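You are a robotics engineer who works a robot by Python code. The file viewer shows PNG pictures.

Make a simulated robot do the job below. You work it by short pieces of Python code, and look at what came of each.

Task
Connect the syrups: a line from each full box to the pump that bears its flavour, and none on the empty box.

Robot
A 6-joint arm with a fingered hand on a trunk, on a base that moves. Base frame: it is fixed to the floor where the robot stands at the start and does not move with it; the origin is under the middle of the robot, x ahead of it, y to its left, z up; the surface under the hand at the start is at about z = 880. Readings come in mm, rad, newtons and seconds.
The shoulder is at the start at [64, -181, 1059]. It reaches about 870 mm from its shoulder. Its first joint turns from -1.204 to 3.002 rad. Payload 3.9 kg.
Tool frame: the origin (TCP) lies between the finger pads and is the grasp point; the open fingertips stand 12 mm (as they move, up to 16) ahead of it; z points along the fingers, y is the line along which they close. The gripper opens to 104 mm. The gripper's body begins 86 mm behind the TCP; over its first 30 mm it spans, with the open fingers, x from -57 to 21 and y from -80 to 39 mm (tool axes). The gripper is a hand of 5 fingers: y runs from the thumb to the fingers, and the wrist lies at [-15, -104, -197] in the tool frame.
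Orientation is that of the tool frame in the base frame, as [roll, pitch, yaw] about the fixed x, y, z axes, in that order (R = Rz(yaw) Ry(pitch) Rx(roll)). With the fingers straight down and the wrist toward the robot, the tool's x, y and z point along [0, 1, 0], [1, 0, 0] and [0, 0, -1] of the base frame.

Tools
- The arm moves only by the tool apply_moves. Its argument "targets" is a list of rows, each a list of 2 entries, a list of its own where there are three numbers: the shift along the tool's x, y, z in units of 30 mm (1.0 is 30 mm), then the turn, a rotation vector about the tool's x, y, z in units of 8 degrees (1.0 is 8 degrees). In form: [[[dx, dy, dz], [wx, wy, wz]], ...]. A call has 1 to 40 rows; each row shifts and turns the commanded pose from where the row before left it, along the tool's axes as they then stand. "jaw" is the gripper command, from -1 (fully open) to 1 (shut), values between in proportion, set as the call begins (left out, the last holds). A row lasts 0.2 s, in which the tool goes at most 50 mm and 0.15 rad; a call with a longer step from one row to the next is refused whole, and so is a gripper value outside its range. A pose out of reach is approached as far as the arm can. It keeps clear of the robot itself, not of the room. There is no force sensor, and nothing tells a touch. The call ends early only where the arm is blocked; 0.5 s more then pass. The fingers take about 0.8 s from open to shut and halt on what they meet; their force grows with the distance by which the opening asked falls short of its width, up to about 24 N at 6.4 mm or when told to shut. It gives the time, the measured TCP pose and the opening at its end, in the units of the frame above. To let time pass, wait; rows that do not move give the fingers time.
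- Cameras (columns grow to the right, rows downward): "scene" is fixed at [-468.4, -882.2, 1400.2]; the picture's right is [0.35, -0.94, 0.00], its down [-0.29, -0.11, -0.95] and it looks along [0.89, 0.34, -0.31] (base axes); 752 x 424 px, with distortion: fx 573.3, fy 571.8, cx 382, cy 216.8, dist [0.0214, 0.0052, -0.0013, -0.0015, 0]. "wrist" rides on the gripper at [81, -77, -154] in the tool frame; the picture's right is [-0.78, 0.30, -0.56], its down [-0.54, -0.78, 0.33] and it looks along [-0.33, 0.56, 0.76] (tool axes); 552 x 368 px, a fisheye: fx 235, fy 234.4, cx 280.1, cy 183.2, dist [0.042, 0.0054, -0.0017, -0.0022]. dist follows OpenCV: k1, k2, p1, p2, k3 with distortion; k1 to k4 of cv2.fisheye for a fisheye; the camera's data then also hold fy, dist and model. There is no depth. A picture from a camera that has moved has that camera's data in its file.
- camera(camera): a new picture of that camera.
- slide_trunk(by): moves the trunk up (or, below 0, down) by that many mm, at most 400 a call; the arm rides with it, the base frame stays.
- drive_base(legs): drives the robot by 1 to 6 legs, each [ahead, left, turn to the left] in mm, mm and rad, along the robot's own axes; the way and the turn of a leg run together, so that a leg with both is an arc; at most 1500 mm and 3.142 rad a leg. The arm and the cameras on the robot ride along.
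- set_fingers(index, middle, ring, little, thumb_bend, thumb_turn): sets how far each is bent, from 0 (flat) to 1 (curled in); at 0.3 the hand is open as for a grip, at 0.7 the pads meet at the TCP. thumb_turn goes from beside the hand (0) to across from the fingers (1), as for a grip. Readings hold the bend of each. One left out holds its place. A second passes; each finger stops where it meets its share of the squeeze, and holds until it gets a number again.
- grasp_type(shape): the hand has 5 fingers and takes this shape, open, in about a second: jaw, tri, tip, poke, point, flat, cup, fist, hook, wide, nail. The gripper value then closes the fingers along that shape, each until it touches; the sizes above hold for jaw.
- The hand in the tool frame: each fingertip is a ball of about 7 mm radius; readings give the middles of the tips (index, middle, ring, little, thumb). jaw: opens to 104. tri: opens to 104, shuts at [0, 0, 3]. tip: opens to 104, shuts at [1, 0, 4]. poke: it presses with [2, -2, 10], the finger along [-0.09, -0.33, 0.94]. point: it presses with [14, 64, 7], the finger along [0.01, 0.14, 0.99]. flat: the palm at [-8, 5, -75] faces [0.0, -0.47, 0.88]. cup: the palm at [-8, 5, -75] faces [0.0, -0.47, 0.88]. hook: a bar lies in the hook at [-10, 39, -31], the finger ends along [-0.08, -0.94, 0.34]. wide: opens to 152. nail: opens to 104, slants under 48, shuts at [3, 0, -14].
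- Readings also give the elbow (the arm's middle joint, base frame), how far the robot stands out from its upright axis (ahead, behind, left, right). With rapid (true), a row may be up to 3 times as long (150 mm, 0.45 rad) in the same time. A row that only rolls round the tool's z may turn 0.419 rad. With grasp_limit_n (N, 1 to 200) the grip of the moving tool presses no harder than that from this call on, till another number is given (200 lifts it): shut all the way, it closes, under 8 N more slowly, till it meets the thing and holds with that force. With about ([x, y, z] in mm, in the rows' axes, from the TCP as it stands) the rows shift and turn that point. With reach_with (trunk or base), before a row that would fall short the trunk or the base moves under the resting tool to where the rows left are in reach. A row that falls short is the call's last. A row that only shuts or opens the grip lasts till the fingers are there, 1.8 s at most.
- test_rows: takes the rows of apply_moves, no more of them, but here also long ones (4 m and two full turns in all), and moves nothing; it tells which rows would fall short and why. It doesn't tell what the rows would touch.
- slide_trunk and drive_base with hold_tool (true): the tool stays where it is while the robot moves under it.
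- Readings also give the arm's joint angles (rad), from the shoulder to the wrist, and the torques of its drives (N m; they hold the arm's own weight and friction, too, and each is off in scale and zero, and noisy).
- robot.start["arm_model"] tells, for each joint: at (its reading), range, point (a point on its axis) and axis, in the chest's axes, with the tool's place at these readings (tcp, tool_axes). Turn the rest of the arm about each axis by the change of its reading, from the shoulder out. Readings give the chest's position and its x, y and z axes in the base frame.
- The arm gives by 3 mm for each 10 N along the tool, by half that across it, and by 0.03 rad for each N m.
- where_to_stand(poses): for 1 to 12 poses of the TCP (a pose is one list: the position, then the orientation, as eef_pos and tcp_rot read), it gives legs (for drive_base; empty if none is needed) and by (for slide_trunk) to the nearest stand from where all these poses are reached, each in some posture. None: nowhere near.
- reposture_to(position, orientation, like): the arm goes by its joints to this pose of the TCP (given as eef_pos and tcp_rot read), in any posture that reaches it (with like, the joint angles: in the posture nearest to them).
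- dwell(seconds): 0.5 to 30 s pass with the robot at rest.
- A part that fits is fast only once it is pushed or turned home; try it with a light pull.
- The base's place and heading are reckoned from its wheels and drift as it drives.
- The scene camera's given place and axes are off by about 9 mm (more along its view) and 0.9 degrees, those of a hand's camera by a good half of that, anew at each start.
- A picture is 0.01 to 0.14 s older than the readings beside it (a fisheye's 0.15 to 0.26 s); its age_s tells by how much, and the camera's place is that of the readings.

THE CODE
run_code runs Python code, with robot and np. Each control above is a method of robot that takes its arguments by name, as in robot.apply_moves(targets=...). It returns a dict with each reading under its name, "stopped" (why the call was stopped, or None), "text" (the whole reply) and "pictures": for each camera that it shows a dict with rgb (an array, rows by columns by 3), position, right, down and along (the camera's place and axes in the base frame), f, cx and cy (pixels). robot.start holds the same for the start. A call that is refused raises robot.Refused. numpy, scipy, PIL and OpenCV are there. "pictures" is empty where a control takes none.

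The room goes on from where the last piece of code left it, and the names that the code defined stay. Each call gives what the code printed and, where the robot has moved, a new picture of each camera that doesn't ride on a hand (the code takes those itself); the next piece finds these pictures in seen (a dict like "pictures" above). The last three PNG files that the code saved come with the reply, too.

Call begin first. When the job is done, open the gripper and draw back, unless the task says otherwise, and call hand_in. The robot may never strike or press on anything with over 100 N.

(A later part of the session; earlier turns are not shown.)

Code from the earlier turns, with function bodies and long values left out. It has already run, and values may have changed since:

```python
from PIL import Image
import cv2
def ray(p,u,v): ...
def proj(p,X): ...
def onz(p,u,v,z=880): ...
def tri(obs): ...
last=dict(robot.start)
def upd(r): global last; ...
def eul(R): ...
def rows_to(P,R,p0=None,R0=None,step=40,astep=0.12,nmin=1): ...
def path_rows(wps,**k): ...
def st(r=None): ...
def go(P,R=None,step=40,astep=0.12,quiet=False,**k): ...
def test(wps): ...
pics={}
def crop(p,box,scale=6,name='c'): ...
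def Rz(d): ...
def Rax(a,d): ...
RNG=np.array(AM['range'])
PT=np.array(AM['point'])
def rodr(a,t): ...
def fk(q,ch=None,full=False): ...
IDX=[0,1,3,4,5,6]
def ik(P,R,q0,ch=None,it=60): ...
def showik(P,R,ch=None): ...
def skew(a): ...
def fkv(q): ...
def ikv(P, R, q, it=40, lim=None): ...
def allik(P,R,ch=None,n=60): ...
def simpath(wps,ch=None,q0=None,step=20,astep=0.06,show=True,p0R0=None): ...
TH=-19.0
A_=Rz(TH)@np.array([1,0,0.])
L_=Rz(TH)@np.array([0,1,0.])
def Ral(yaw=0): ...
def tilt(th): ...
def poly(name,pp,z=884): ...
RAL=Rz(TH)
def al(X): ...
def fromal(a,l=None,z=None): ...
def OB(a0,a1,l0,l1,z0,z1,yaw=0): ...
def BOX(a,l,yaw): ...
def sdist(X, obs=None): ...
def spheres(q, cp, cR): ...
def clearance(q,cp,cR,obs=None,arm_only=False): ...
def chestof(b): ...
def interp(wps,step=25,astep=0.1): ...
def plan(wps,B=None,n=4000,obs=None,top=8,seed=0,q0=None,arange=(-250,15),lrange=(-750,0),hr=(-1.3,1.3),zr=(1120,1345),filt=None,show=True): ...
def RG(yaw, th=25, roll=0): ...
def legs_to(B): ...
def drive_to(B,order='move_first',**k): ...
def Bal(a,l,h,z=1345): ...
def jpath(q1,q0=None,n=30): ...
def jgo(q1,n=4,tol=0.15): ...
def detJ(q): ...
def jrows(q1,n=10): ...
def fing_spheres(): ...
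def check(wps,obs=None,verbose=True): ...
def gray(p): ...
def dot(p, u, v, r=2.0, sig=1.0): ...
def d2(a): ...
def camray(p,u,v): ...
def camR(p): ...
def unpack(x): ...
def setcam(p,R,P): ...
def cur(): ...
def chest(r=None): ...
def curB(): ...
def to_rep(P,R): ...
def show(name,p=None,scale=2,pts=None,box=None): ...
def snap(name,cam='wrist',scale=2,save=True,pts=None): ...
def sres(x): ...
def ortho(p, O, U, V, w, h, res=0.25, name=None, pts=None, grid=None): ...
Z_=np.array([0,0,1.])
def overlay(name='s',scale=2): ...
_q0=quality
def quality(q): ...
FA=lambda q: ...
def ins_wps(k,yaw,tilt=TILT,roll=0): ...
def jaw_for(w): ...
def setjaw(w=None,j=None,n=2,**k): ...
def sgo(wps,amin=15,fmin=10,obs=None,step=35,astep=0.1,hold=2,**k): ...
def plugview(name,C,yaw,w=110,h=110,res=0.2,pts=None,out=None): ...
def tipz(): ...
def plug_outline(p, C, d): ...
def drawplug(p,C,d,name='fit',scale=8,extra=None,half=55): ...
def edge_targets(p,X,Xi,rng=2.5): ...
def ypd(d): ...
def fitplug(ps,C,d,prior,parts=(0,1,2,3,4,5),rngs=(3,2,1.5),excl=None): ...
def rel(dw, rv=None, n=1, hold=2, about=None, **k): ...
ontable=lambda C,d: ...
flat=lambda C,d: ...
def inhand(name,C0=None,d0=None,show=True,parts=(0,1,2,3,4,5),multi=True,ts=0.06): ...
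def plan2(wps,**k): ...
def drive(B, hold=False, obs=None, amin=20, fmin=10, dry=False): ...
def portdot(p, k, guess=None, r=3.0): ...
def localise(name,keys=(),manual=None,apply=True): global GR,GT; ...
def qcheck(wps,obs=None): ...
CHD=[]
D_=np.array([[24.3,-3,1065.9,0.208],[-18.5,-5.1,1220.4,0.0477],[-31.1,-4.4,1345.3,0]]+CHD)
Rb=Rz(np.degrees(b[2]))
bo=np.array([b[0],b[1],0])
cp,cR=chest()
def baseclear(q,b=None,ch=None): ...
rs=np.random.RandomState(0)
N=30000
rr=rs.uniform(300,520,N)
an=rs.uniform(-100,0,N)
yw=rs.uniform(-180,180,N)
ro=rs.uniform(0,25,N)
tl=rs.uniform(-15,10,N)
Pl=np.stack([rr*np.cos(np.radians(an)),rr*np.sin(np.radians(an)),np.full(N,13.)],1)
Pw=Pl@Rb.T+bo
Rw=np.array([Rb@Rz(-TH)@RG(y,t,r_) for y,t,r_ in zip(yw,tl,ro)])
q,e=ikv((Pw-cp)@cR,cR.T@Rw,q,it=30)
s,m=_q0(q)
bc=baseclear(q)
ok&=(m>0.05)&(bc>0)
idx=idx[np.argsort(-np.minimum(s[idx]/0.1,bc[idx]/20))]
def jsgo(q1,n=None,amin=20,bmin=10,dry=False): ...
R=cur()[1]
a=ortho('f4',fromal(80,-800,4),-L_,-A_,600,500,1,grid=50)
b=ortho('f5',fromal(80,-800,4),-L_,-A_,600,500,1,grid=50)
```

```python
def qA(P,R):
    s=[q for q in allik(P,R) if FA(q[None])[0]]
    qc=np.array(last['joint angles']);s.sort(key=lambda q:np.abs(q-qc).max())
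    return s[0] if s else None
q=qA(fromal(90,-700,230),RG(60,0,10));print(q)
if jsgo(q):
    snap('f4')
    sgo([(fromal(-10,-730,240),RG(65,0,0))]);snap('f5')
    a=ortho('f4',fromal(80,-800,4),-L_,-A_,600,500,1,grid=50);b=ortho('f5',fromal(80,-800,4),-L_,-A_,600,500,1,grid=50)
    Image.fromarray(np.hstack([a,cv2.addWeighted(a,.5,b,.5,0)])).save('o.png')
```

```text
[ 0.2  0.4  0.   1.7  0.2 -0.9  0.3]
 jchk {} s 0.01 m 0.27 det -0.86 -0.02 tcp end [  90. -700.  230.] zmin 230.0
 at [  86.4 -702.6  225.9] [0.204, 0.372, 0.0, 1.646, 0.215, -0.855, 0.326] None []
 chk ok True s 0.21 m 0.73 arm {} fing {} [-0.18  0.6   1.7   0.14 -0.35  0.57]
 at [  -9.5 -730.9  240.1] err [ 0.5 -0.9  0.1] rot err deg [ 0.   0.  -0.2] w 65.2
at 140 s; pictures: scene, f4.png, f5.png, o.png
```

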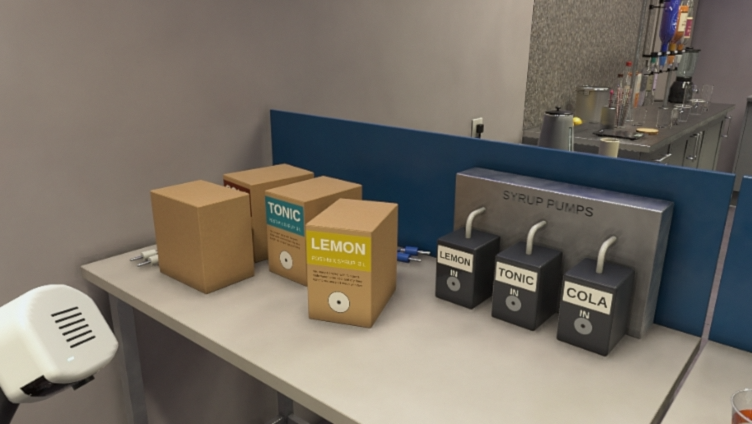

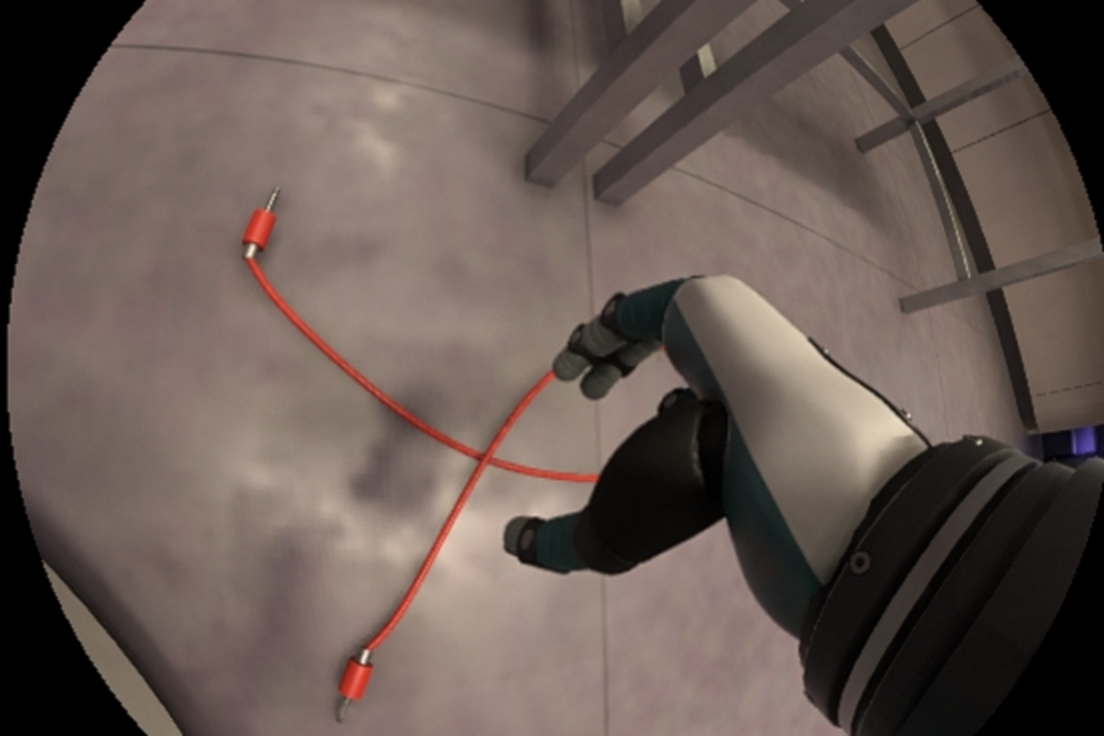

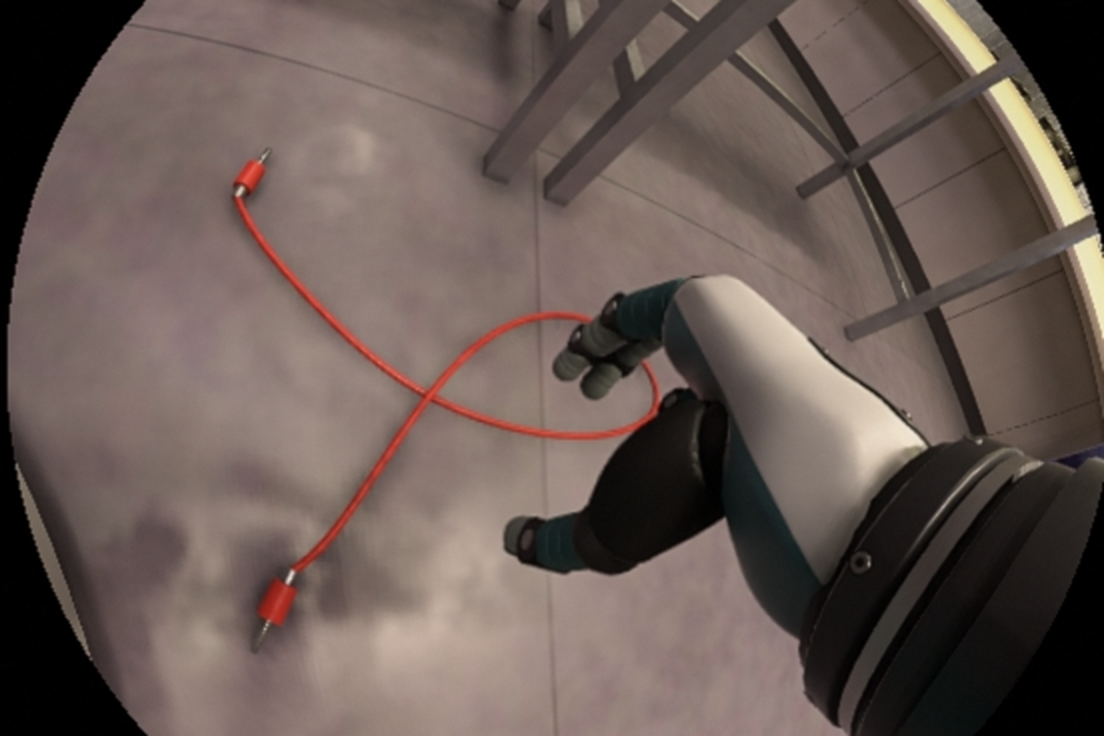

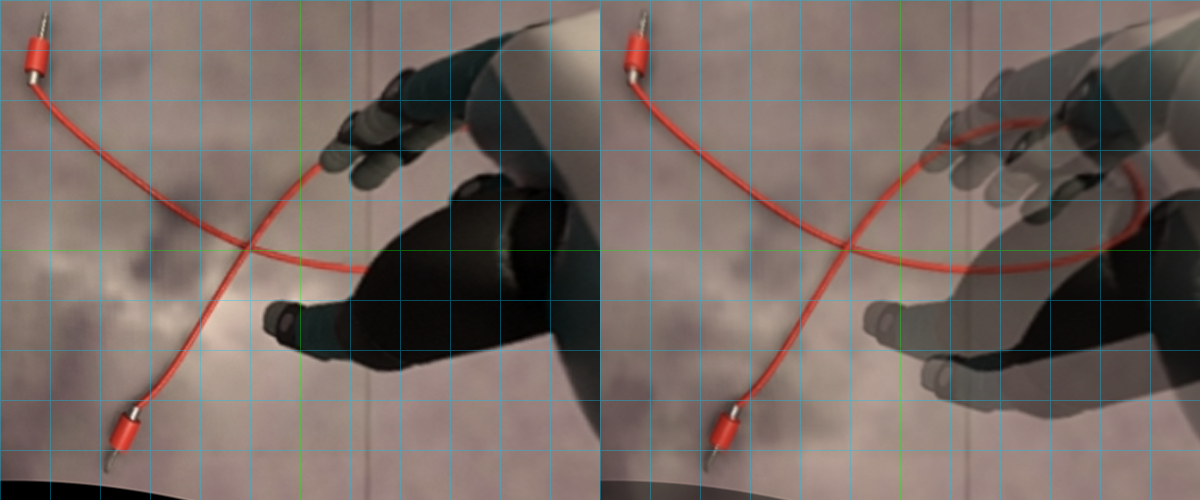

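```python
print(last['stands out'])
def redmask(p,thr=45):
    im=p['rgb'].astype(int);return (im[...,0]-np.maximum(im[...,1],im[...,2])>thr)&(im[...,0]>1.6*im[...,1])
def maskpts(p,m,z):
    vs,us=np.where(m);return np.array([onz(p,u,v,z) for u,v in zip(us,vs)])
LINE=maskpts(pics['f3'],redmask(pics['f3']),5);LINE=np.vstack([LINE,fromal(-140,-605,5),fromal(320,-545,5)])
X,e=tri([(pics['f4'],*d2((487,459))),(pics['f5'],*d2((428,396))),(pics['f3'],*d2((318,499)))]);print(al(X),e)
ortho('f4',fromal(84,-748,9),-L_,-A_,160,160,0.25,grid=10,name='o')
rs=np.random.RandomState(0);N=20000
ab=np.stack([rs.uniform(-120,15,N),rs.uniform(-400,-280,N),np.zeros(N)],1)@RAL.T
hh=rs.uniform(-100,0,N);B=np.c_[ab[:,:2],np.radians(hh+TH),np.full(N,859.2)]
dl=np.array([np.hypot(*(LINE[:,:2]-b[:2]).T).min() for b in B]);k=dl>310;B,hh,dl=B[k],hh[k],dl[k];N=len(B)
cp,cR=chestof(B);cp[:,:2]+=np.stack([-np.sin(B[:,2]),np.cos(B[:,2])],1)*5
yw=rs.choice([-36,144],N);ro=rs.uniform(0,18,N)
Pw=fromal(66,-735,11);Rw=np.array([RG(y,0,r_) for y,r_ in zip(yw,ro)])
q=rs.uniform(RNG[:,0],RNG[:,1],(N,7));q[:,0]=rs.uniform(-0.3,0.4,N);q[:,1]=rs.uniform(-0.3,0.6,N);q[:,3]=rs.uniform(0.3,1,N)
q,e=ikv(np.einsum('nji,nj->ni',cR,Pw-cp),cR.transpose(0,2,1)@Rw,q,it=30);s,m=_q0(q);ok=(e<3e-3)&(m>0.08)&(detJ(q)<0)
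for y in (-36,144):
  for r0 in (0,4,8,12):
    idx=np.where(ok&(yw==y)&(ro>r0)&(ro<r0+4))[0];idx=idx[np.argsort(-s[idx])]
    for i in idx[:2]:print('yaw',y,'roll %.0f'%ro[i],al([*B[i,:2],0])[:2],'h %.0f dl %.0f s %.2f m %.2f'%(hh[i],dl[i],s[i],m[i]),np.array2string(q[i][IDX],precision=2))
```

```text
[414.0, 312.0, 284.0, 484.0]
[  85.1 -750.    -2.5] [3.8, 1.8, 2.8]
yaw -36 roll 3 [ -21.7 -307.7] h -18 dl 311 s 0.06 m 0.08 [ 0.68  0.23  0.12  2.43  0.54 -0.65]
yaw -36 roll 2 [   4.5 -307.4] h -14 dl 319 s 0.06 m 0.09 [ 0.6   0.27  0.12  2.49  0.49 -0.61]
yaw -36 roll 6 [  11.8 -319.2] h -21 dl 310 s 0.05 m 0.19 [ 0.45  0.12  0.23 -0.99 -0.48  2.79]
yaw -36 roll 5 [   6.1 -305.2] h -9 dl 321 s 0.02 m 0.15 [ 0.49  0.32  0.2   2.72  0.44 -0.72]
yaw -36 roll 9 [   9.  -316.5] h -23 dl 312 s 0.06 m 0.24 [ 0.44  0.12  0.28 -0.9  -0.46  2.68]
yaw -36 roll 9 [  -1.4 -297.7] h -43 dl 326 s 0.06 m 0.10 [ 0.83  0.11  0.13  2.29  0.5  -0.94]
yaw -36 roll 13 [   6.6 -308.2] h -27 dl 319 s 0.07 m 0.29 [ 0.47  0.12  0.32 -0.75 -0.42  2.45]
yaw -36 roll 14 [   8.9 -307.3] h -36 dl 320 s 0.06 m 0.24 [ 0.56  0.07  0.27 -0.88 -0.43  2.4 ]
at 140 s; pictures: o.png
```

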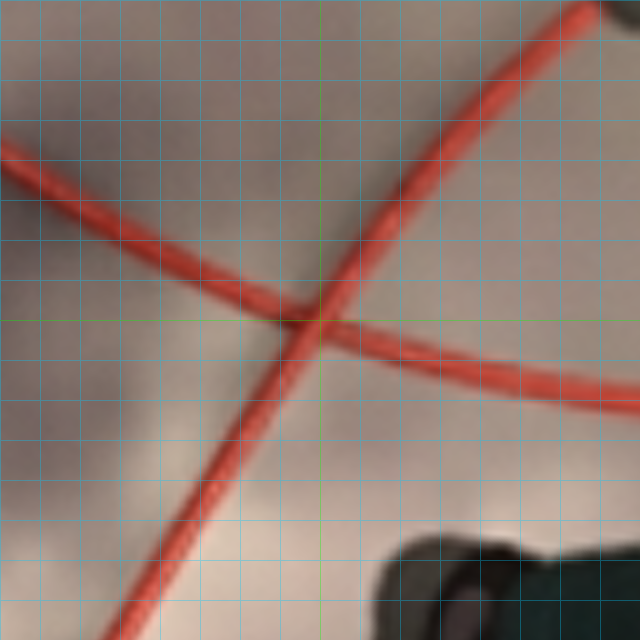

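```python
onfloor=lambda C,d:np.array([(C[2]-10)/3,d[2]/0.01])
for nm,a,b in (('f5',(277,601),(257,650)),('f4',(354,679),(340,720))):
    C=onz(pics[nm],*d2(a),10);d=onz(pics[nm],*d2(b),10)-C;d/=np.linalg.norm(d)
    CA,dA,e=fitplug([nm],C,d,onfloor);print(al(CA),ypd(dA),e)
print(al(tri([(pics['f5'],*d2((277,601))),(pics['f4'],*d2((354,679))),(pics['f3'],*d2((394,643)))])[0]))
def floorsearch(Pw,yaw,tilt,rolls=(4,8,12),ar=(-280,-50),lr=(-380,-200),hr=(-70,10),N=20000,dmin=312):
    rs=np.random.RandomState(0)
    ab=np.stack([rs.uniform(*ar,N),rs.uniform(*lr,N),np.zeros(N)],1)@RAL.T
    hh=rs.uniform(*hr,N);B=np.c_[ab[:,:2],np.radians(hh+TH),np.full(N,859.2)]
    dl=np.array([np.hypot(*(LINE[:,:2]-b[:2]).T).min() for b in B]);k=dl>dmin;B,hh,dl=B[k],hh[k],dl[k];N=len(B)
    cp,cR=chestof(B);cp[:,:2]+=np.stack([-np.sin(B[:,2]),np.cos(B[:,2])],1)*5
    ro=rs.choice(rolls,N);RR={r_:RG(yaw,tilt,r_) for r_ in rolls};Rw=np.array([RR[r_] for r_ in ro])
    q=rs.uniform(RNG[:,0],RNG[:,1],(N,7));q[:,0]=rs.uniform(-0.3,0.4,N);q[:,1]=rs.uniform(-0.3,0.6,N);q[:,3]=rs.uniform(0.3,1,N);q[:,4]=rs.uniform(-1,1,N);q[:,5]=-0.7
    q,e=ikv(np.einsum('nji,nj->ni',cR,Pw-cp),cR.transpose(0,2,1)@Rw,q,it=30);s,m=_q0(q);ok=(e<3e-3)&(m>0.08)&(detJ(q)<0)&(q[:,5]<0)
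    for r0 in rolls:
        idx=np.where(ok&(ro==r0))[0];idx=idx[np.argsort(-s[idx])]
        for i in idx[:3]:print('roll %.0f'%ro[i],al([*B[i,:2],0])[:2],'h %.0f dl %.0f s %.2f m %.2f'%(hh[i],dl[i],s[i],m[i]),np.array2string(q[i][IDX],precision=2),'r %.0f'%np.hypot(*(Pw-[*B[i,:2],0])[:2]))
Pg=CA-dA*4;Pg[2]=13
floorsearch(Pg,ypd(dA)[0],8,rolls=(5,10,15))
```

```text
[ -99.1 -624.4    9.6] (154.2, -0.0) 0.11
[ -98.7 -624.6   10.2] (155.8, 0.0) 0.18
[ -97.5 -623.3   14. ]
roll 10 [ -96.4 -296. ] h -33 dl 312 s 0.05 m 0.42 [ 0.53  0.19  0.46  0.87 -0.89 -2.4 ] r 330
roll 10 [ -67.5 -293.6] h -38 dl 317 s 0.03 m 0.35 [ 0.57  0.18  0.39  0.83 -0.88 -2.47] r 334
roll 10 [ -96.6 -291.9] h -36 dl 316 s 0.02 m 0.33 [ 0.6   0.17  0.37  0.82 -0.88 -2.44] r 334
roll 15 [ -50.8 -300.1] h -37 dl 313 s 0.15 m 0.57 [ 0.38  0.17  0.67  0.72 -0.86 -2.29] r 329
roll 15 [ -74.2 -296.3] h -34 dl 314 s 0.14 m 0.57 [ 0.39  0.17  0.67  0.74 -0.86 -2.26] r 331
roll 15 [ -82.1 -295.8] h -31 dl 314 s 0.14 m 0.58 [ 0.38  0.18  0.67  0.78 -0.85 -2.25] r 331
at 140 s; pictures: none, as the robot has not moved
```

```python
Pg=CA.copy();Pg[2]=13
floorsearch(Pg,-25,0,rolls=(3,6,10),ar=(-280,-120),lr=(-330,-200),hr=(-50,10),dmin=325)
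for ro in (5,10,15):
    q=qA(Pg,RG(-25,0,ro));print(ro,None if q is None else np.array2string(q,precision=2))
```

```text
roll 3 [-155.5 -279.8] h -24 dl 326 s 0.11 m 0.13 [ 0.33  0.    0.36 -1.34 -0.6   2.88] r 349
roll 3 [-179.9 -282.3] h -16 dl 325 s 0.11 m 0.11 [ 0.32  0.02  0.37 -1.2  -0.61  2.89] r 352
roll 3 [-216.  -288.6] h -10 dl 325 s 0.11 m 0.13 [ 0.34  0.01  0.37 -1.08 -0.64  2.87] r 356
roll 6 [-279.4 -310. ] h 0 dl 326 s 0.13 m 0.24 [ 0.35  0.02  0.43 -0.81 -0.66  2.76] r 363
roll 6 [-265.9 -303.5] h -1 dl 327 s 0.13 m 0.23 [ 0.34  0.02  0.44 -0.83 -0.65  2.77] r 362
roll 6 [-272.7 -305.7] h -0 dl 327 s 0.12 m 0.24 [ 0.34  0.02  0.43 -0.82 -0.65  2.77] r 363
roll 10 [-278.5 -309.6] h 5 dl 326 s 0.14 m 0.31 [ 0.28  0.06  0.52 -0.64 -0.6   2.69] r 363
roll 10 [-278.5 -307.6] h 1 dl 328 s 0.14 m 0.34 [ 0.3   0.04  0.52 -0.69 -0.61  2.66] r 364
roll 10 [-275.3 -307.2] h -1 dl 327 s 0.14 m 0.35 [ 0.31  0.03  0.51 -0.72 -0.62  2.66] r 363
5 [ 0.45  0.08  0.    0.27 -1.08 -0.55  2.75]
10 [ 0.41  0.09  0.    0.39 -0.88 -0.5   2.55]
15 [ 0.38  0.11  0.    0.47 -0.66 -0.46  2.35]
at 140 s; pictures: none, as the robot has not moved
```

```python
def hd_(deg): return np.radians(deg+TH)
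setjaw(44)
drive(Bal(-240,-283,hd_(-10)))
q=qA(CA+[0,0,90],RG(-25,0,6));print(q)
if jsgo(q):
    snap('f6');
    C=CA;CA,dA,e=fitplug(['f6'],C,dA,onfloor,rngs=(8,5,3,2,1.5));print(al(CA),ypd(dA),e);drawplug('f6',CA,dA)
```

```text
jaw w 45.4 [6.9, 30.0, 4.3] [-7.5, 29.7, 4.3] [0.3, -29.9, 2.7]
 drive chk s 0.21 m 0.82 {} {} tcp end [  30.2 -758.2  243.7] [-0.17  0.6   1.7   0.13 -0.36  0.57]
 base [-236.4 -279.7] -0.508 tcp [  31.  -755.3  239.5] stop None w 45.5
[ 0.   0.   0.   1.2 -0.7 -0.9  2.3]
 jchk {} s 0.21 m 0.07 det -1.22 -0.34 tcp end [ -98.7 -624.5  100.2] zmin 100.0
NOT MOVED would fall short: row 18, 19, 20, 21, 22 (row 18: the arm would meet the robot's body; short by 6.0 mm and 0.035 rad; another posture of the arm reaches the last pose; with reach_with the robot looks for a place from which the rows are in reach)
at 142 s; pictures: scene
```

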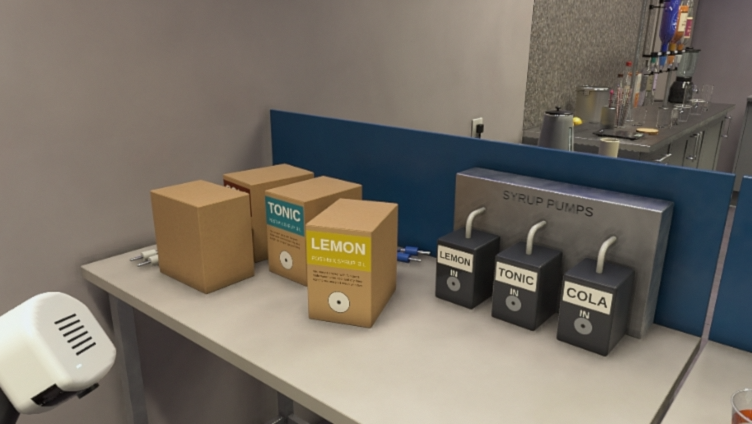

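```python
out=(CA-[*curB()[:2],0]);out[2]=0;out/=np.linalg.norm(out)
def tj(q):
    rows=jrows(q,int(np.ceil(np.abs(q-np.array(last['joint angles'])).max()/0.1)))
    return robot.test_rows(targets=rows)['text'].split('fingertips')[0].strip()[:150]
for ro in (6,12):
  for dr,dz in ((0,3),(0,30),(30,30),(60,60),(30,3)):
    q=qA(CA+out*dr+[0,0,dz],RG(-25,0,ro))
    print(ro,dr,dz,None if q is None else (np.array2string(q[IDX],precision=2),tj(q)))
```

```text
6 0 3 ('[ 0.36  0.02  0.42 -0.96 -0.62  2.74]', "would fall short: row 17, 18, 19, 20, 21, 22 (row 17: the arm would meet the robot's body; short by 16.0 mm and 0.07 rad; no clear posture reaches the")
6 0 30 ('[ 0.21  0.01  0.75 -0.8  -0.75  2.52]', "would fall short: row 15, 16, 17, 18, 19, 20 (row 15: the arm would meet the robot's body; short by 7.0 mm and 0.035 rad; no clear posture reaches the")
6 30 30 ('[ 0.26  0.05  0.72 -0.74 -0.74  2.47]', "would fall short: row 16, 17, 18, 19 (row 16: the arm would meet the robot's body; short by 11.0 mm and 0.07 rad; another posture of the arm reaches t")
6 60 60 ('[ 0.19  0.1   0.94 -0.58 -0.85  2.31]', "would fall short: row 17, 18 (row 17: the arm would meet the robot's body; short by 4.0 mm and 0.035 rad; no clear posture reaches the last pose from ")
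6 30 3 ('[ 0.41  0.06  0.35 -0.93 -0.58  2.71]', "would fall short: row 18, 19, 20, 21, 22 (row 18: the arm would meet the robot's body; short by 7.0 mm and 0.035 rad; another posture of the arm reach")
12 0 3 ('[ 0.3   0.05  0.53 -0.77 -0.56  2.55]', "would fall short: row 16, 17, 18, 19, 20 (row 16: the arm would meet the robot's body; short by 16.0 mm and 0.07 rad; no clear posture reaches the las")
12 0 30 ('[ 0.18  0.04  0.83 -0.62 -0.69  2.38]', "would fall short: row 15, 16, 17, 18, 19 (row 15: the arm would meet the robot's body; short by 7.0 mm and 0.035 rad; no clear posture reaches the las")
12 30 30 ('[ 0.22  0.08  0.8  -0.56 -0.69  2.32]', "would fall short: row 16, 17, 18 (row 16: the arm would meet the robot's body; short by 12.0 mm and 0.07 rad; no clear posture reaches the last pose f")
12 60 60 ('[ 0.16  0.13  1.01 -0.41 -0.81  2.19]', 'every row is in reach')
12 30 3 ('[ 0.36  0.08  0.47 -0.72 -0.53  2.51]', "would fall short: row 17, 18, 19, 20 (row 17: the arm would meet the robot's body; short by 6.0 mm and 0.035 rad; another posture of the arm reaches t")
at 142 s; pictures: scene
```

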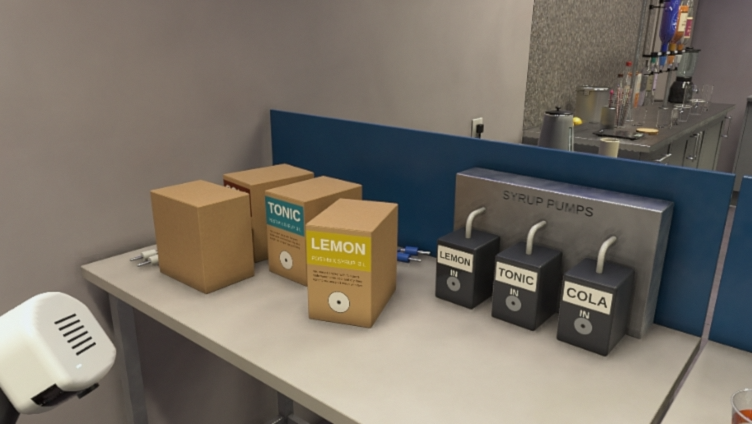

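```python
import re
def firstfail(q1):
    q0=np.array(last['joint angles']);n=int(np.ceil(np.abs(q1-q0).max()/0.075));n=min(max(n,10),36)
    Pm,Rm=fk(q0);Pc,Rc=cur();rows=[];p0,R0=Pc,Rc
    for i in range(1,n+1):
        P,R=fk(q0+(q1-q0)*i/n);P=P+Pc-Pm;R=Rc@Rm.T@R
        rows+=rows_to(P,R,p0,R0,step=1e4,astep=10);p0,R0=P,R
    t=robot.test_rows(targets=rows)['text']
    if 'every row is in reach' in t:return None,''
    k=int(re.search(r'\(row (\d+):',t).group(1));return q0+(q1-q0)*k/n,re.search(r'\(row \d+: ([^;]*)',t).group(1)
def radii(q):
    b=curB();pts=fk(q,None,True)[2];Rb=Rz(np.degrees(b[2]));o=[]
    for j in (3,4,5):
        v=Rb.T@(pts[j]-[b[0],b[1],0]);o.append('r%.0f an%.0f z%.0f'%(np.hypot(v[0],v[1]),np.degrees(np.arctan2(v[1],v[0])),v[2]))
    return ' | '.join(o)
b=curB();rs=np.random.RandomState(2);cnt=0
for i in range(200):
    r_=rs.uniform(320,440);an=rs.uniform(-85,-25);yw=rs.uniform(-30,200);ro=rs.uniform(5,20)
    P=np.array([b[0],b[1],0])+Rz(np.degrees(b[2])+an)@[r_,0,0]+[0,0,13];R=Rz(np.degrees(b[2])-TH)@RG(yw,0,ro)
    cp,cR=chest();q,e=ikv((cR.T@(P-cp))[None],(cR.T@R)[None],np.array([[0.3,0.1,0,0.7,0,-0.7,2.2-np.radians(yw)*1.3]]),it=30)
    if e[0]>3e-3 or not FA(q)[0] or _q0(q)[1][0]<0.1:continue
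    qf,why=firstfail(q[0]);print('r%.0f an%.0f yw%.0f ro%.0f'%(r_,an,yw,ro),'OK  ' if qf is None else 'FAIL',radii(q[0] if qf is None else qf),why[:25])
    cnt+=1
    if cnt>32:break
```

```text
r370 an-65 yw17 ro14 FAIL r260 an-79 z530 | r280 an-82 z431 | r349 an-66 z245 the arm would meet the ro
r356 an-69 yw113 ro13 OK   r299 an-77 z535 | r330 an-77 z439 | r377 an-78 z229 
r336 an-54 yw12 ro17 FAIL r243 an-81 z530 | r261 an-78 z431 | r368 an-60 z272 the arm would meet the ro
r335 an-49 yw22 ro7 FAIL r247 an-79 z529 | r266 an-77 z429 | r363 an-57 z271 the arm would meet the ro
r397 an-56 yw86 ro11 OK   r271 an-73 z523 | r297 an-70 z426 | r373 an-65 z226 
r415 an-50 yw7 ro16 FAIL r253 an-63 z512 | r268 an-62 z411 | r386 an-51 z242 the arm would meet the ro
r364 an-34 yw63 ro5 FAIL r250 an-67 z515 | r267 an-67 z415 | r333 an-45 z242 the arm would meet the ro
r350 an-81 yw199 ro20 FAIL r272 an-78 z531 | r296 an-78 z432 | r380 an-78 z234 the arm would meet the ro
r438 an-59 yw86 ro10 OK   r335 an-64 z531 | r369 an-67 z436 | r415 an-67 z226 
r351 an-62 yw161 ro16 OK   r277 an-71 z523 | r306 an-69 z426 | r394 an-65 z231 
r409 an-46 yw19 ro11 FAIL r253 an-65 z513 | r270 an-64 z413 | r384 an-50 z249 the arm would meet the ro
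r397 an-45 yw9 ro18 FAIL r245 an-64 z512 | r262 an-62 z413 | r388 an-50 z251 the arm would meet the ro
r416 an-52 yw21 ro19 FAIL r258 an-64 z513 | r273 an-64 z413 | r389 an-54 z240 the arm would meet the ro
r370 an-53 yw110 ro17 OK   r254 an-70 z518 | r278 an-65 z421 | r375 an-59 z232 
r386 an-43 yw27 ro8 FAIL r249 an-69 z516 | r266 an-68 z416 | r372 an-51 z254 the arm would meet the ro
r333 an-69 yw-28 ro14 FAIL r248 an-84 z536 | r267 an-81 z437 | r374 an-65 z274 the arm would meet the ro
r348 an-43 yw-10 ro5 FAIL r243 an-69 z516 | r262 an-66 z417 | r385 an-52 z260 the arm would meet the ro
r363 an-50 yw-18 ro6 FAIL r243 an-68 z515 | r260 an-65 z415 | r382 an-52 z254 the arm would meet the ro
r325 an-61 yw124 ro8 OK   r282 an-76 z530 | r310 an-76 z433 | r355 an-73 z223 
r394 an-28 yw73 ro8 FAIL r266 an-58 z511 | r284 an-58 z411 | r355 an-38 z239 the arm would meet the ro
r371 an-58 yw87 ro13 OK   r254 an-76 z525 | r275 an-73 z427 | r355 an-67 z229 
r413 an-38 yw86 ro19 FAIL r258 an-58 z510 | r283 an-54 z413 | r415 an-48 z248 the arm would meet the ro
r360 an-56 yw142 ro18 OK   r266 an-70 z520 | r293 an-66 z424 | r388 an-61 z233 
r370 an-34 yw72 ro16 FAIL r253 an-64 z513 | r270 an-63 z413 | r359 an-44 z247 the arm would meet the ro
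r380 an-55 yw20 ro5 FAIL r255 an-74 z523 | r273 an-75 z423 | r360 an-58 z251 the arm would meet the ro
r370 an-51 yw172 ro15 OK   r283 an-61 z514 | r313 an-58 z419 | r415 an-55 z231 
r336 an-64 yw18 ro18 FAIL r254 an-83 z536 | r273 an-84 z436 | r355 an-66 z262 the arm would meet the ro
r415 an-64 yw101 ro17 OK   r311 an-70 z529 | r345 an-70 z434 | r421 an-70 z232 
r426 an-42 yw134 ro17 OK   r305 an-51 z516 | r337 an-49 z421 | r440 an-48 z232 
r351 an-43 yw196 ro9 OK   r308 an-47 z517 | r332 an-46 z419 | r423 an-47 z224 
r415 an-39 yw-2 ro18 FAIL r259 an-59 z510 | r279 an-56 z412 | r414 an-47 z254 the arm would meet the ro
r341 an-80 yw16 ro11 FAIL r274 an-83 z540 | r299 an-88 z445 | r328 an-77 z241 the arm would meet the ro
r341 an-42 yw174 ro20 FAIL r246 an-66 z514 | r274 an-59 z421 | r399 an-51 z254 the arm would meet the ro
at 142 s; pictures: scene
```

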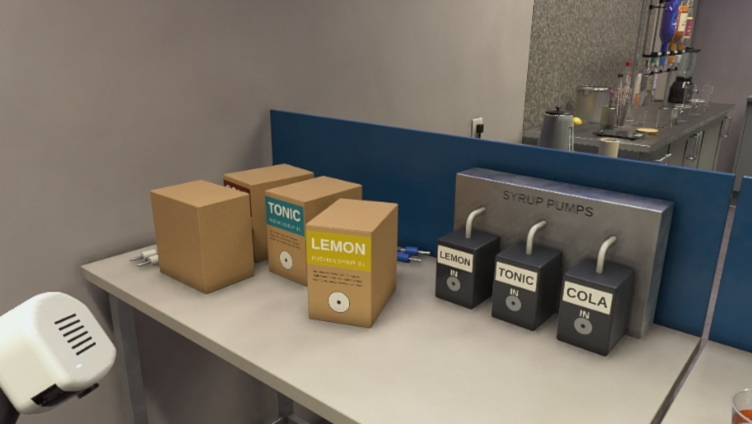

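```python
def floorsearch(Pw,yaw,tilt,rolls=(4,8,12),ar=(-280,-50),lr=(-380,-200),hr=(-70,10),N=30000,dmin=312,top=3):
    rs=np.random.RandomState(0)
    ab=np.stack([rs.uniform(*ar,N),rs.uniform(*lr,N),np.zeros(N)],1)@RAL.T
    hh=rs.uniform(*hr,N);B=np.c_[ab[:,:2],np.radians(hh+TH),np.full(N,859.2)]
    dl=np.array([np.hypot(*(LINE[::3,:2]-b[:2]).T).min() for b in B]);k=dl>dmin;B,hh,dl=B[k],hh[k],dl[k];N=len(B)
    cp,cR=chestof(B);cp[:,:2]+=np.stack([-np.sin(B[:,2]),np.cos(B[:,2])],1)*5
    ro=rs.choice(rolls,N);RR={r_:RG(yaw,tilt,r_) for r_ in rolls};Rw=np.array([RR[r_] for r_ in ro])
    q=rs.uniform(RNG[:,0],RNG[:,1],(N,7));q[:,0]=rs.uniform(-0.3,0.4,N);q[:,1]=rs.uniform(-0.3,0.6,N);q[:,3]=rs.uniform(0.3,1,N);q[:,4]=rs.uniform(-1,1,N);q[:,5]=-0.7
    q,e=ikv(np.einsum('nji,nj->ni',cR,Pw-cp),cR.transpose(0,2,1)@Rw,q,it=30);s,m=_q0(q);ok=(e<3e-3)&(m>0.08)&(detJ(q)<0)&(q[:,5]<0)
    pts=np.einsum('nij,nkj->nki',cR,fkv(q)[2])+cp[:,None];rr=np.hypot(pts[...,0]-B[:,:1],pts[...,1]-B[:,1:2])
    mg=np.minimum.reduce([rr[:,3]-265,rr[:,4]-285,rr[:,5]-350]);sc=np.minimum(s/0.1,mg/20)
    for r0 in rolls:
        idx=np.where(ok&(ro==r0))[0];idx=idx[np.argsort(-sc[idx])]
        for i in idx[:top]:print('roll %.0f'%ro[i],al([*B[i,:2],0])[:2],'h %.0f dl %.0f s %.2f m %.2f mg %.0f'%(hh[i],dl[i],s[i],m[i],mg[i]),np.array2string(q[i][IDX],precision=2),'r %.0f'%np.hypot(*(Pw-[*B[i,:2],0])[:2]))
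floorsearch(Pg,-25,0,rolls=(6,10,15),ar=(-290,-100),lr=(-330,-100),hr=(-50,20),dmin=320)
print();floorsearch(Pg,155,0,rolls=(10,15,20),ar=(-290,-50),lr=(-330,-100),hr=(-50,20),dmin=320)
```

```text
roll 6 [-137.3 -179.5] h -31 dl 426 s 0.03 m 0.10 mg 1 [ 0.53  0.15  0.14 -1.42 -0.39  2.87] r 447
roll 6 [-102.3 -179.7] h -39 dl 427 s 0.04 m 0.12 mg -0 [ 0.53  0.13  0.16 -1.54 -0.39  2.84] r 445
roll 6 [-117.1 -181.1] h -41 dl 424 s 0.03 m 0.09 mg -1 [ 0.57  0.11  0.13 -1.56 -0.41  2.83] r 444
roll 10 [-107.7 -171.5] h -39 dl 435 s 0.04 m 0.14 mg 8 [ 0.54  0.15  0.18 -1.37 -0.31  2.69] r 453
roll 10 [-129.9 -172.5] h -37 dl 433 s 0.03 m 0.12 mg 8 [ 0.56  0.13  0.16 -1.34 -0.33  2.67] r 453
roll 10 [-162.9 -176.2] h -31 dl 429 s 0.03 m 0.13 mg 7 [ 0.55  0.14  0.16 -1.21 -0.35  2.66] r 453
roll 15 [-245.1 -196.6] h -16 dl 422 s 0.04 m 0.21 mg 9 [ 0.53  0.15  0.24 -0.67 -0.37  2.37] r 452
roll 15 [-236.9 -194.9] h -14 dl 421 s 0.04 m 0.22 mg 9 [ 0.5   0.17  0.25 -0.65 -0.35  2.38] r 451
roll 15 [-267.6 -205.6] h -10 dl 419 s 0.04 m 0.21 mg 10 [ 0.52  0.16  0.24 -0.59 -0.38  2.39] r 452

roll 10 [-257.8 -307. ] h -16 dl 320 s 0.11 m 0.60 mg 23 [ 0.46  0.2   0.63  1.06 -0.78 -2.25] r 355
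roll 10 [-262.  -307.5] h -19 dl 322 s 0.10 m 0.57 mg 21 [ 0.51  0.17  0.61  0.98 -0.8  -2.24] r 357
roll 10 [-111.3 -284.3] h -32 dl 322 s 0.10 m 0.51 mg 22 [ 0.43  0.22  0.61  1.   -0.86 -2.49] r 341
roll 15 [-269.9 -286.7] h -13 dl 344 s 0.12 m 0.61 mg 24 [ 0.46  0.21  0.65  0.97 -0.73 -2.13] r 379
roll 15 [-186.5 -263.7] h -22 dl 344 s 0.12 m 0.62 mg 24 [ 0.42  0.23  0.65  0.98 -0.77 -2.29] r 371
roll 15 [-236.7 -273.9] h -18 dl 345 s 0.12 m 0.61 mg 24 [ 0.47  0.2   0.64  0.94 -0.76 -2.2 ] r 377
roll 20 [-228.3 -250.3] h -17 dl 366 s 0.12 m 0.62 mg 25 [ 0.44  0.22  0.65  0.87 -0.7  -2.12] r 396
roll 20 [-217.7 -245.5] h -21 dl 368 s 0.12 m 0.60 mg 25 [ 0.48  0.2   0.63  0.81 -0.72 -2.14] r 397
roll 20 [-288.5 -282. ] h -3 dl 356 s 0.12 m 0.65 mg 25 [ 0.38  0.25  0.69  0.99 -0.63 -1.98] r 392
at 142 s; pictures: none, as the robot has not moved
```

```python
drive(Bal(-258,-303,hd_(-16)))
out=(CA-[*curB()[:2],0]);out[2]=0;out/=np.linalg.norm(out)
q=qA(CA+out*40+[0,0,70],RG(155,0,12));print(np.array2string(q,precision=2),radii(q))
if jsgo(q):
    snap('f6');
    C=CA;CA,dA,e=fitplug(['f6'],C,dA,onfloor,rngs=(8,5,3,2,1.5));print(al(CA),ypd(dA),e);drawplug('f6',CA,dA)
```

```text
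drive chk s 0.21 m 0.82 {} {} tcp end [ -38.8 -803.9  244. ] [-0.17  0.6   1.7   0.13 -0.36  0.57]
 base [-257.9 -307.1] -0.609 tcp [ -42.9 -805.6  241.2] stop None w 45.5
[ 0.24  0.27  0.    1.2   0.86 -0.97 -1.85] r278 an-74 z526 | r314 an-65 z445 | r447 an-52 z295
 jchk {} s 0.21 m 0.62 det -1.13 -0.34 tcp end [ -80.8 -660.4   80.2] zmin 80.0
 at [ -79.9 -660.6   79.4] [0.244, 0.265, 0.0, 1.199, 0.86, -0.972, -1.852] None []
[ -97.2 -629.     7.3] (156.7, -0.1) 0.25
at 151 s; pictures: scene, f6.png, fit.png
```

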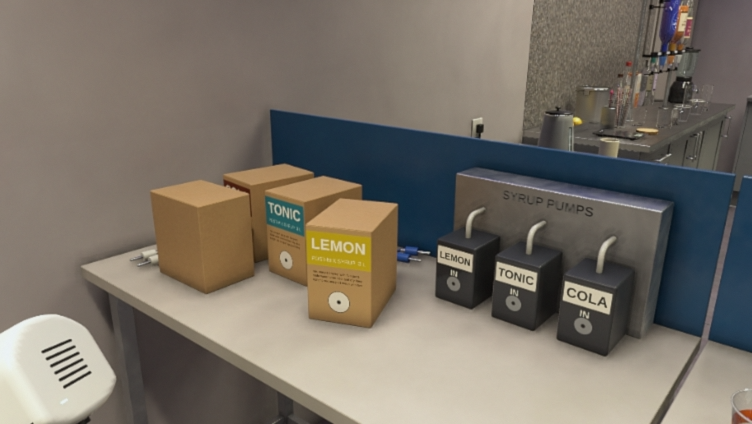

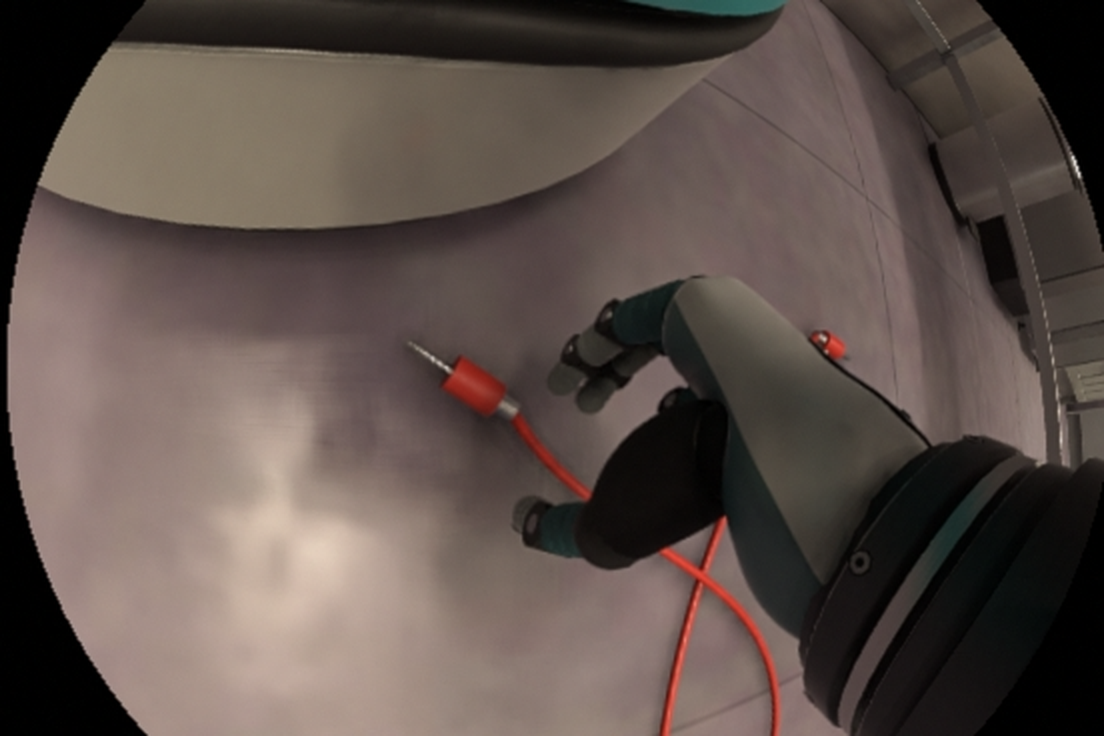

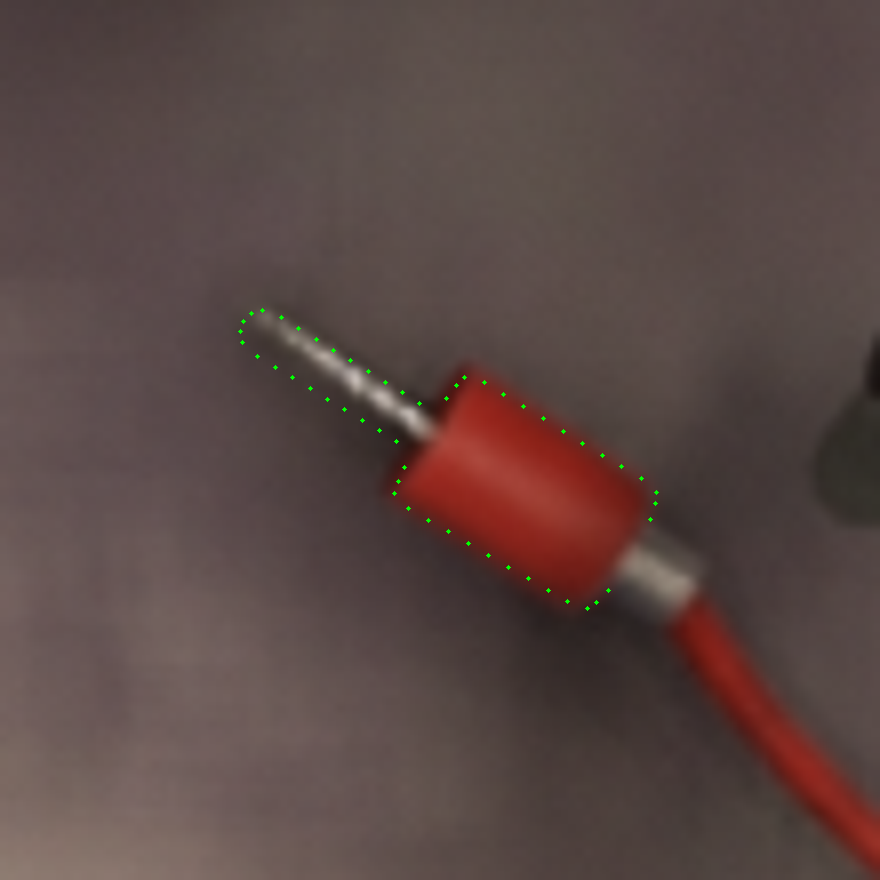

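```python
setjaw(32)
CA,dA,e=fitplug(['f6'],CA,dA,lambda C,d:np.array([(C[2]-10)/0.7,d[2]/0.01]),parts=(0,1,3,4));print(al(CA),ypd(dA),e)
yA=155;R=RG(yA,0,7);Pg=CA-R@np.array([3,-3,0]);Pg[2]=22
q=qA(Pg-[0,0,9],R);print(None if q is None else (np.array2string(q,precision=2),radii(q),quality(q[None]),firstfail(q)))
if sgo([(Pg+[0,0,20],R),(Pg,R)],fmin=0,step=15,amin=5):
    snap('f7',save=False);CA,dA,e=fitplug(['f7'],CA,dA,onfloor,parts=(0,1,3,4,5));print(al(CA),ypd(dA),e)
    P,R_=cur();tips=np.array(last['fingertips'])[[0,1,4]]@R_.T+P
    print('tips rel plug',(tips-CA)@Ral(ypd(dA)[0]),'C tool',R_.T@(CA-P));drawplug('f7',CA,dA,extra=tips)
```

```text
jaw w 32.0 [8.3, 22.7, 3.9] [-8.0, 23.0, 4.6] [0.5, -23.3, 3.5]
[ -97.8 -629.5    9.8] (153.7, -0.1) 0.13
('[ 0.61  0.22  0.    0.39  1.2  -0.81 -2.44]', 'r318 an-53 z520 | r346 an-53 z422 | r424 an-54 z222', (array([0.]), array([0.4])), (None, ''))
 chk ok True s 0.12 m 0.62 arm {'floor': 47} fing {'floor': 6} [ 0.46  0.22  0.68  1.09 -0.85 -2.24]
 at [ -95.5 -628.7   19.3] err [-1.6 -0.6 -2.7] rot err deg [ 0.2 -0.2  0.1] w 32.1
[-100.4 -631.1    9.7] (155.9, 0.1) 0.25
tips rel plug [[  3.6 -27.8   3.1]
 [-11.9 -26.4   2.3]
 [ -2.7  19.3   8.8]] C tool [ 3.5 -3.1 10. ]
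at 153 s; pictures: scene, fit.png
```

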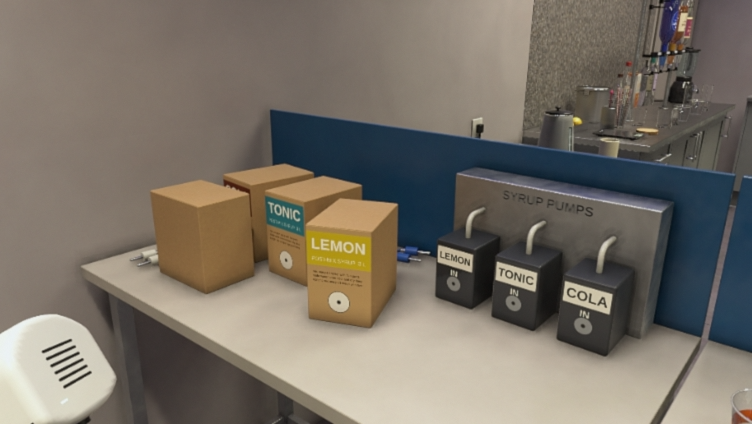

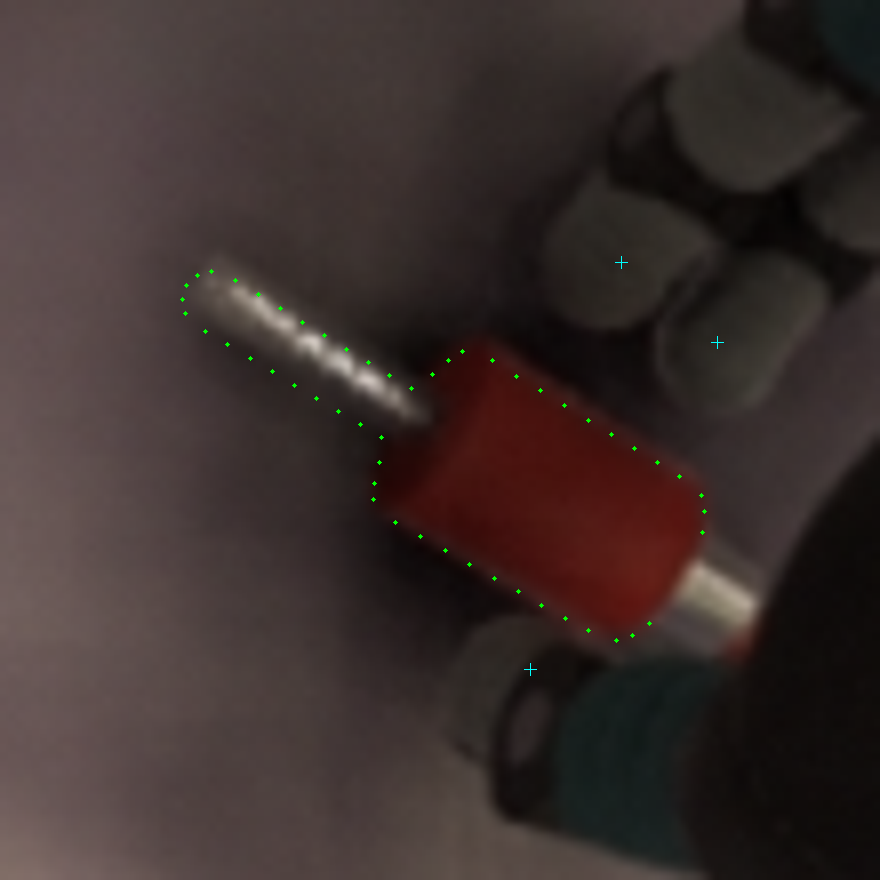

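```python
for dz in (3,1.5,1.5,1.2):
    r=rel(-Z_*dz+dA*0.2,hold=1);print(al(cur()[0]),tipz(),r['joint angles'][3],r['joint torques'],r['fingertips'][1])
snap('f8',save=False);C_,d_,e=fitplug(['f8'],CA,dA,lambda C,d:np.array([d[2]/0.01]),parts=(0,1,3,4,5));P,R_=cur();print('C tool',R_.T@(C_-P),al(C_))
setjaw(j=1,n=3);print(al(cur()[0]))
rel(Z_*25,n=3);snap('f9',save=False)
D0=np.array([1.,0,0]);hc,hd=inhand('f9',np.array([3,-3,3.]),D0);print(last['grip_width'],last['fingertips'])
```

```text
[ -96.1 -628.8   16.4] [3.  2.1 8.7] 0.616 [2.33, 3.01, 0.08, 2.98, 0.03, -0.33, -0.01] [-8.0, 23.0, 4.6]
[ -94.  -628.9   14.7] [1.3 0.4 7. ] 0.56 [2.57, 3.62, 0.11, 2.24, 0.07, -0.29, -0.01] [-8.0, 23.0, 4.6]
[ -95.4 -628.2   14. ] [ 0.2 -0.3  6.3] 0.522 [2.9, 3.17, -0.02, 2.71, 0.1, -0.2, -0.04] [-8.0, 23.0, 4.6]
[ -95.6 -627.9   14.1] [ 1.1 -0.   6.2] 0.466 [2.56, 4.25, -0.18, 1.63, -0.36, 0.37, -0.17] [-8.0, 23.0, 4.6]
C tool [ 4.  -4.  -0.7] [-100.9 -629.7   15.3]
 jaw w 13.3 [10.8, 12.4, 4.4] [-9.5, 14.0, 3.3] [-1.2, -16.7, 2.5]
[ -90.6 -627.3   15.2]
 in hand C [ 4.4 -3.1  6.2] tilt -1.0 side -5.9 tip [49.2 -7.7  5.4] e 0.35 | world tip [-142.4 -615.9   34.1] (160.8, 1.7)
9.2 [[11.3, 11.0, 5.1], [-9.1, 13.2, 2.3], [-24.8, -4.8, -65.1], [-36.8, -5.9, -71.3], [-1.2, -16.7, 2.5]]
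at 159 s; pictures: scene, fit.png
```

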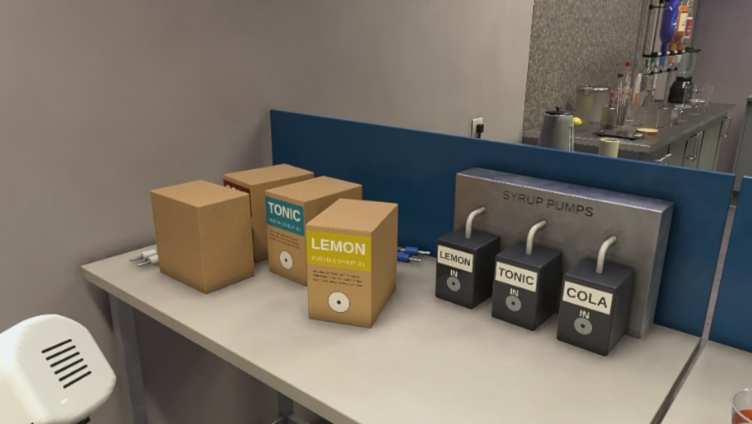

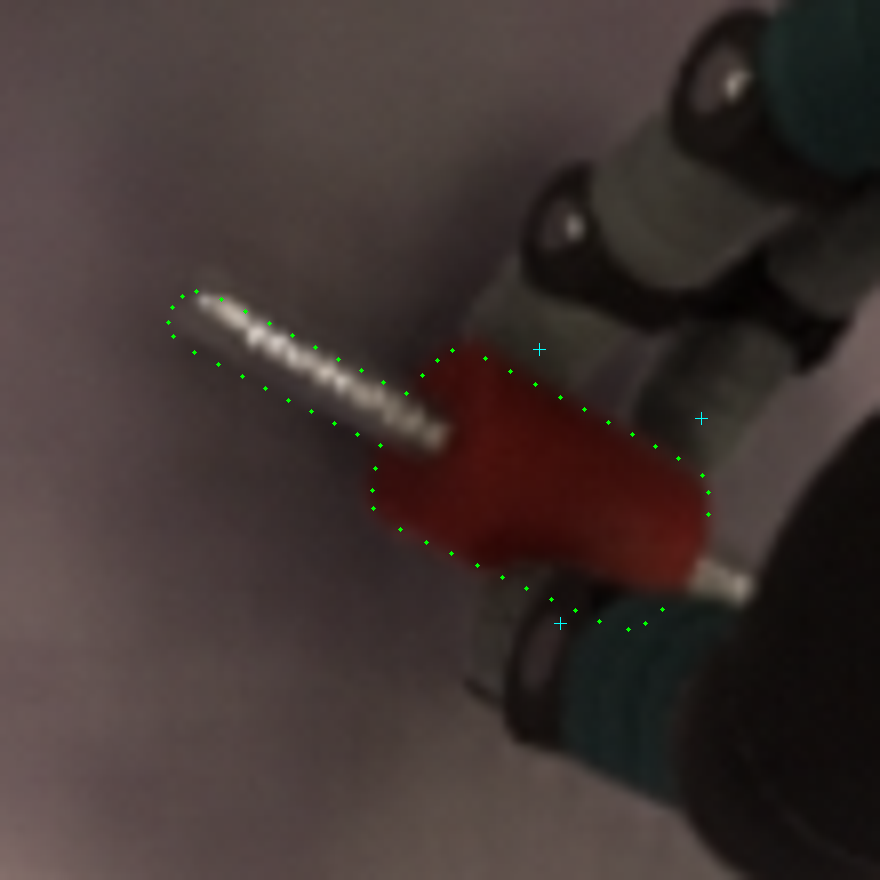

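```python
def strip(names,box=(205,170,325,270),scale=4,out='strip'):
    ims=[np.array(Image.fromarray(pics[n]['rgb']).crop(box).resize(((box[2]-box[0])*scale,(box[3]-box[1])*scale),Image.BICUBIC)) for n in names]
    ims=[np.clip(i.astype(float)*min(2.5,120/i.mean()),0,255).astype(np.uint8) for i in ims]
    k=3;rows=[np.hstack(ims[i:i+k]+[np.zeros_like(ims[0])]*(k-len(ims[i:i+k]))) for i in range(0,len(ims),k)]
    Image.fromarray(np.vstack(rows)).save(out+'.png')
for i in range(4):
    r=upd(robot.dwell(seconds=3));snap('d%d'%i,save=False);print(r['grip_width'],r['fingertips'],r['bend'])
strip(['f8','f9','d0','d1','d2','d3'])
```

```text
9.2 [[16.0, 9.2, 4.7], [-9.3, 12.0, 3.3], [-25.0, -5.2, -65.5], [-36.8, -5.9, -71.3], [1.2, -17.6, 3.0]] [0.64, 0.67, 1.0, 1.0, 0.62, 1.0]
11.3 [[10.1, 10.6, 4.7], [-9.4, 12.4, 3.2], [-24.6, -3.9, -65.6], [-36.9, -5.4, -71.0], [-0.3, -14.6, 1.3]] [0.65, 0.66, 1.0, 1.0, 0.63, 1.0]
11.1 [[10.1, 10.6, 4.7], [-8.0, 13.9, 3.0], [-24.6, -3.9, -65.6], [-36.9, -5.4, -71.0], [-1.0, -15.1, 1.7]] [0.65, 0.65, 1.0, 1.0, 0.63, 1.0]
11.5 [[10.1, 10.6, 4.7], [-8.9, 13.3, 2.7], [-24.6, -3.9, -65.6], [-36.9, -5.4, -71.0], [0.8, -14.3, 1.4]] [0.65, 0.66, 1.0, 1.0, 0.63, 1.0]
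at 171 s; pictures: scene, strip.png
```

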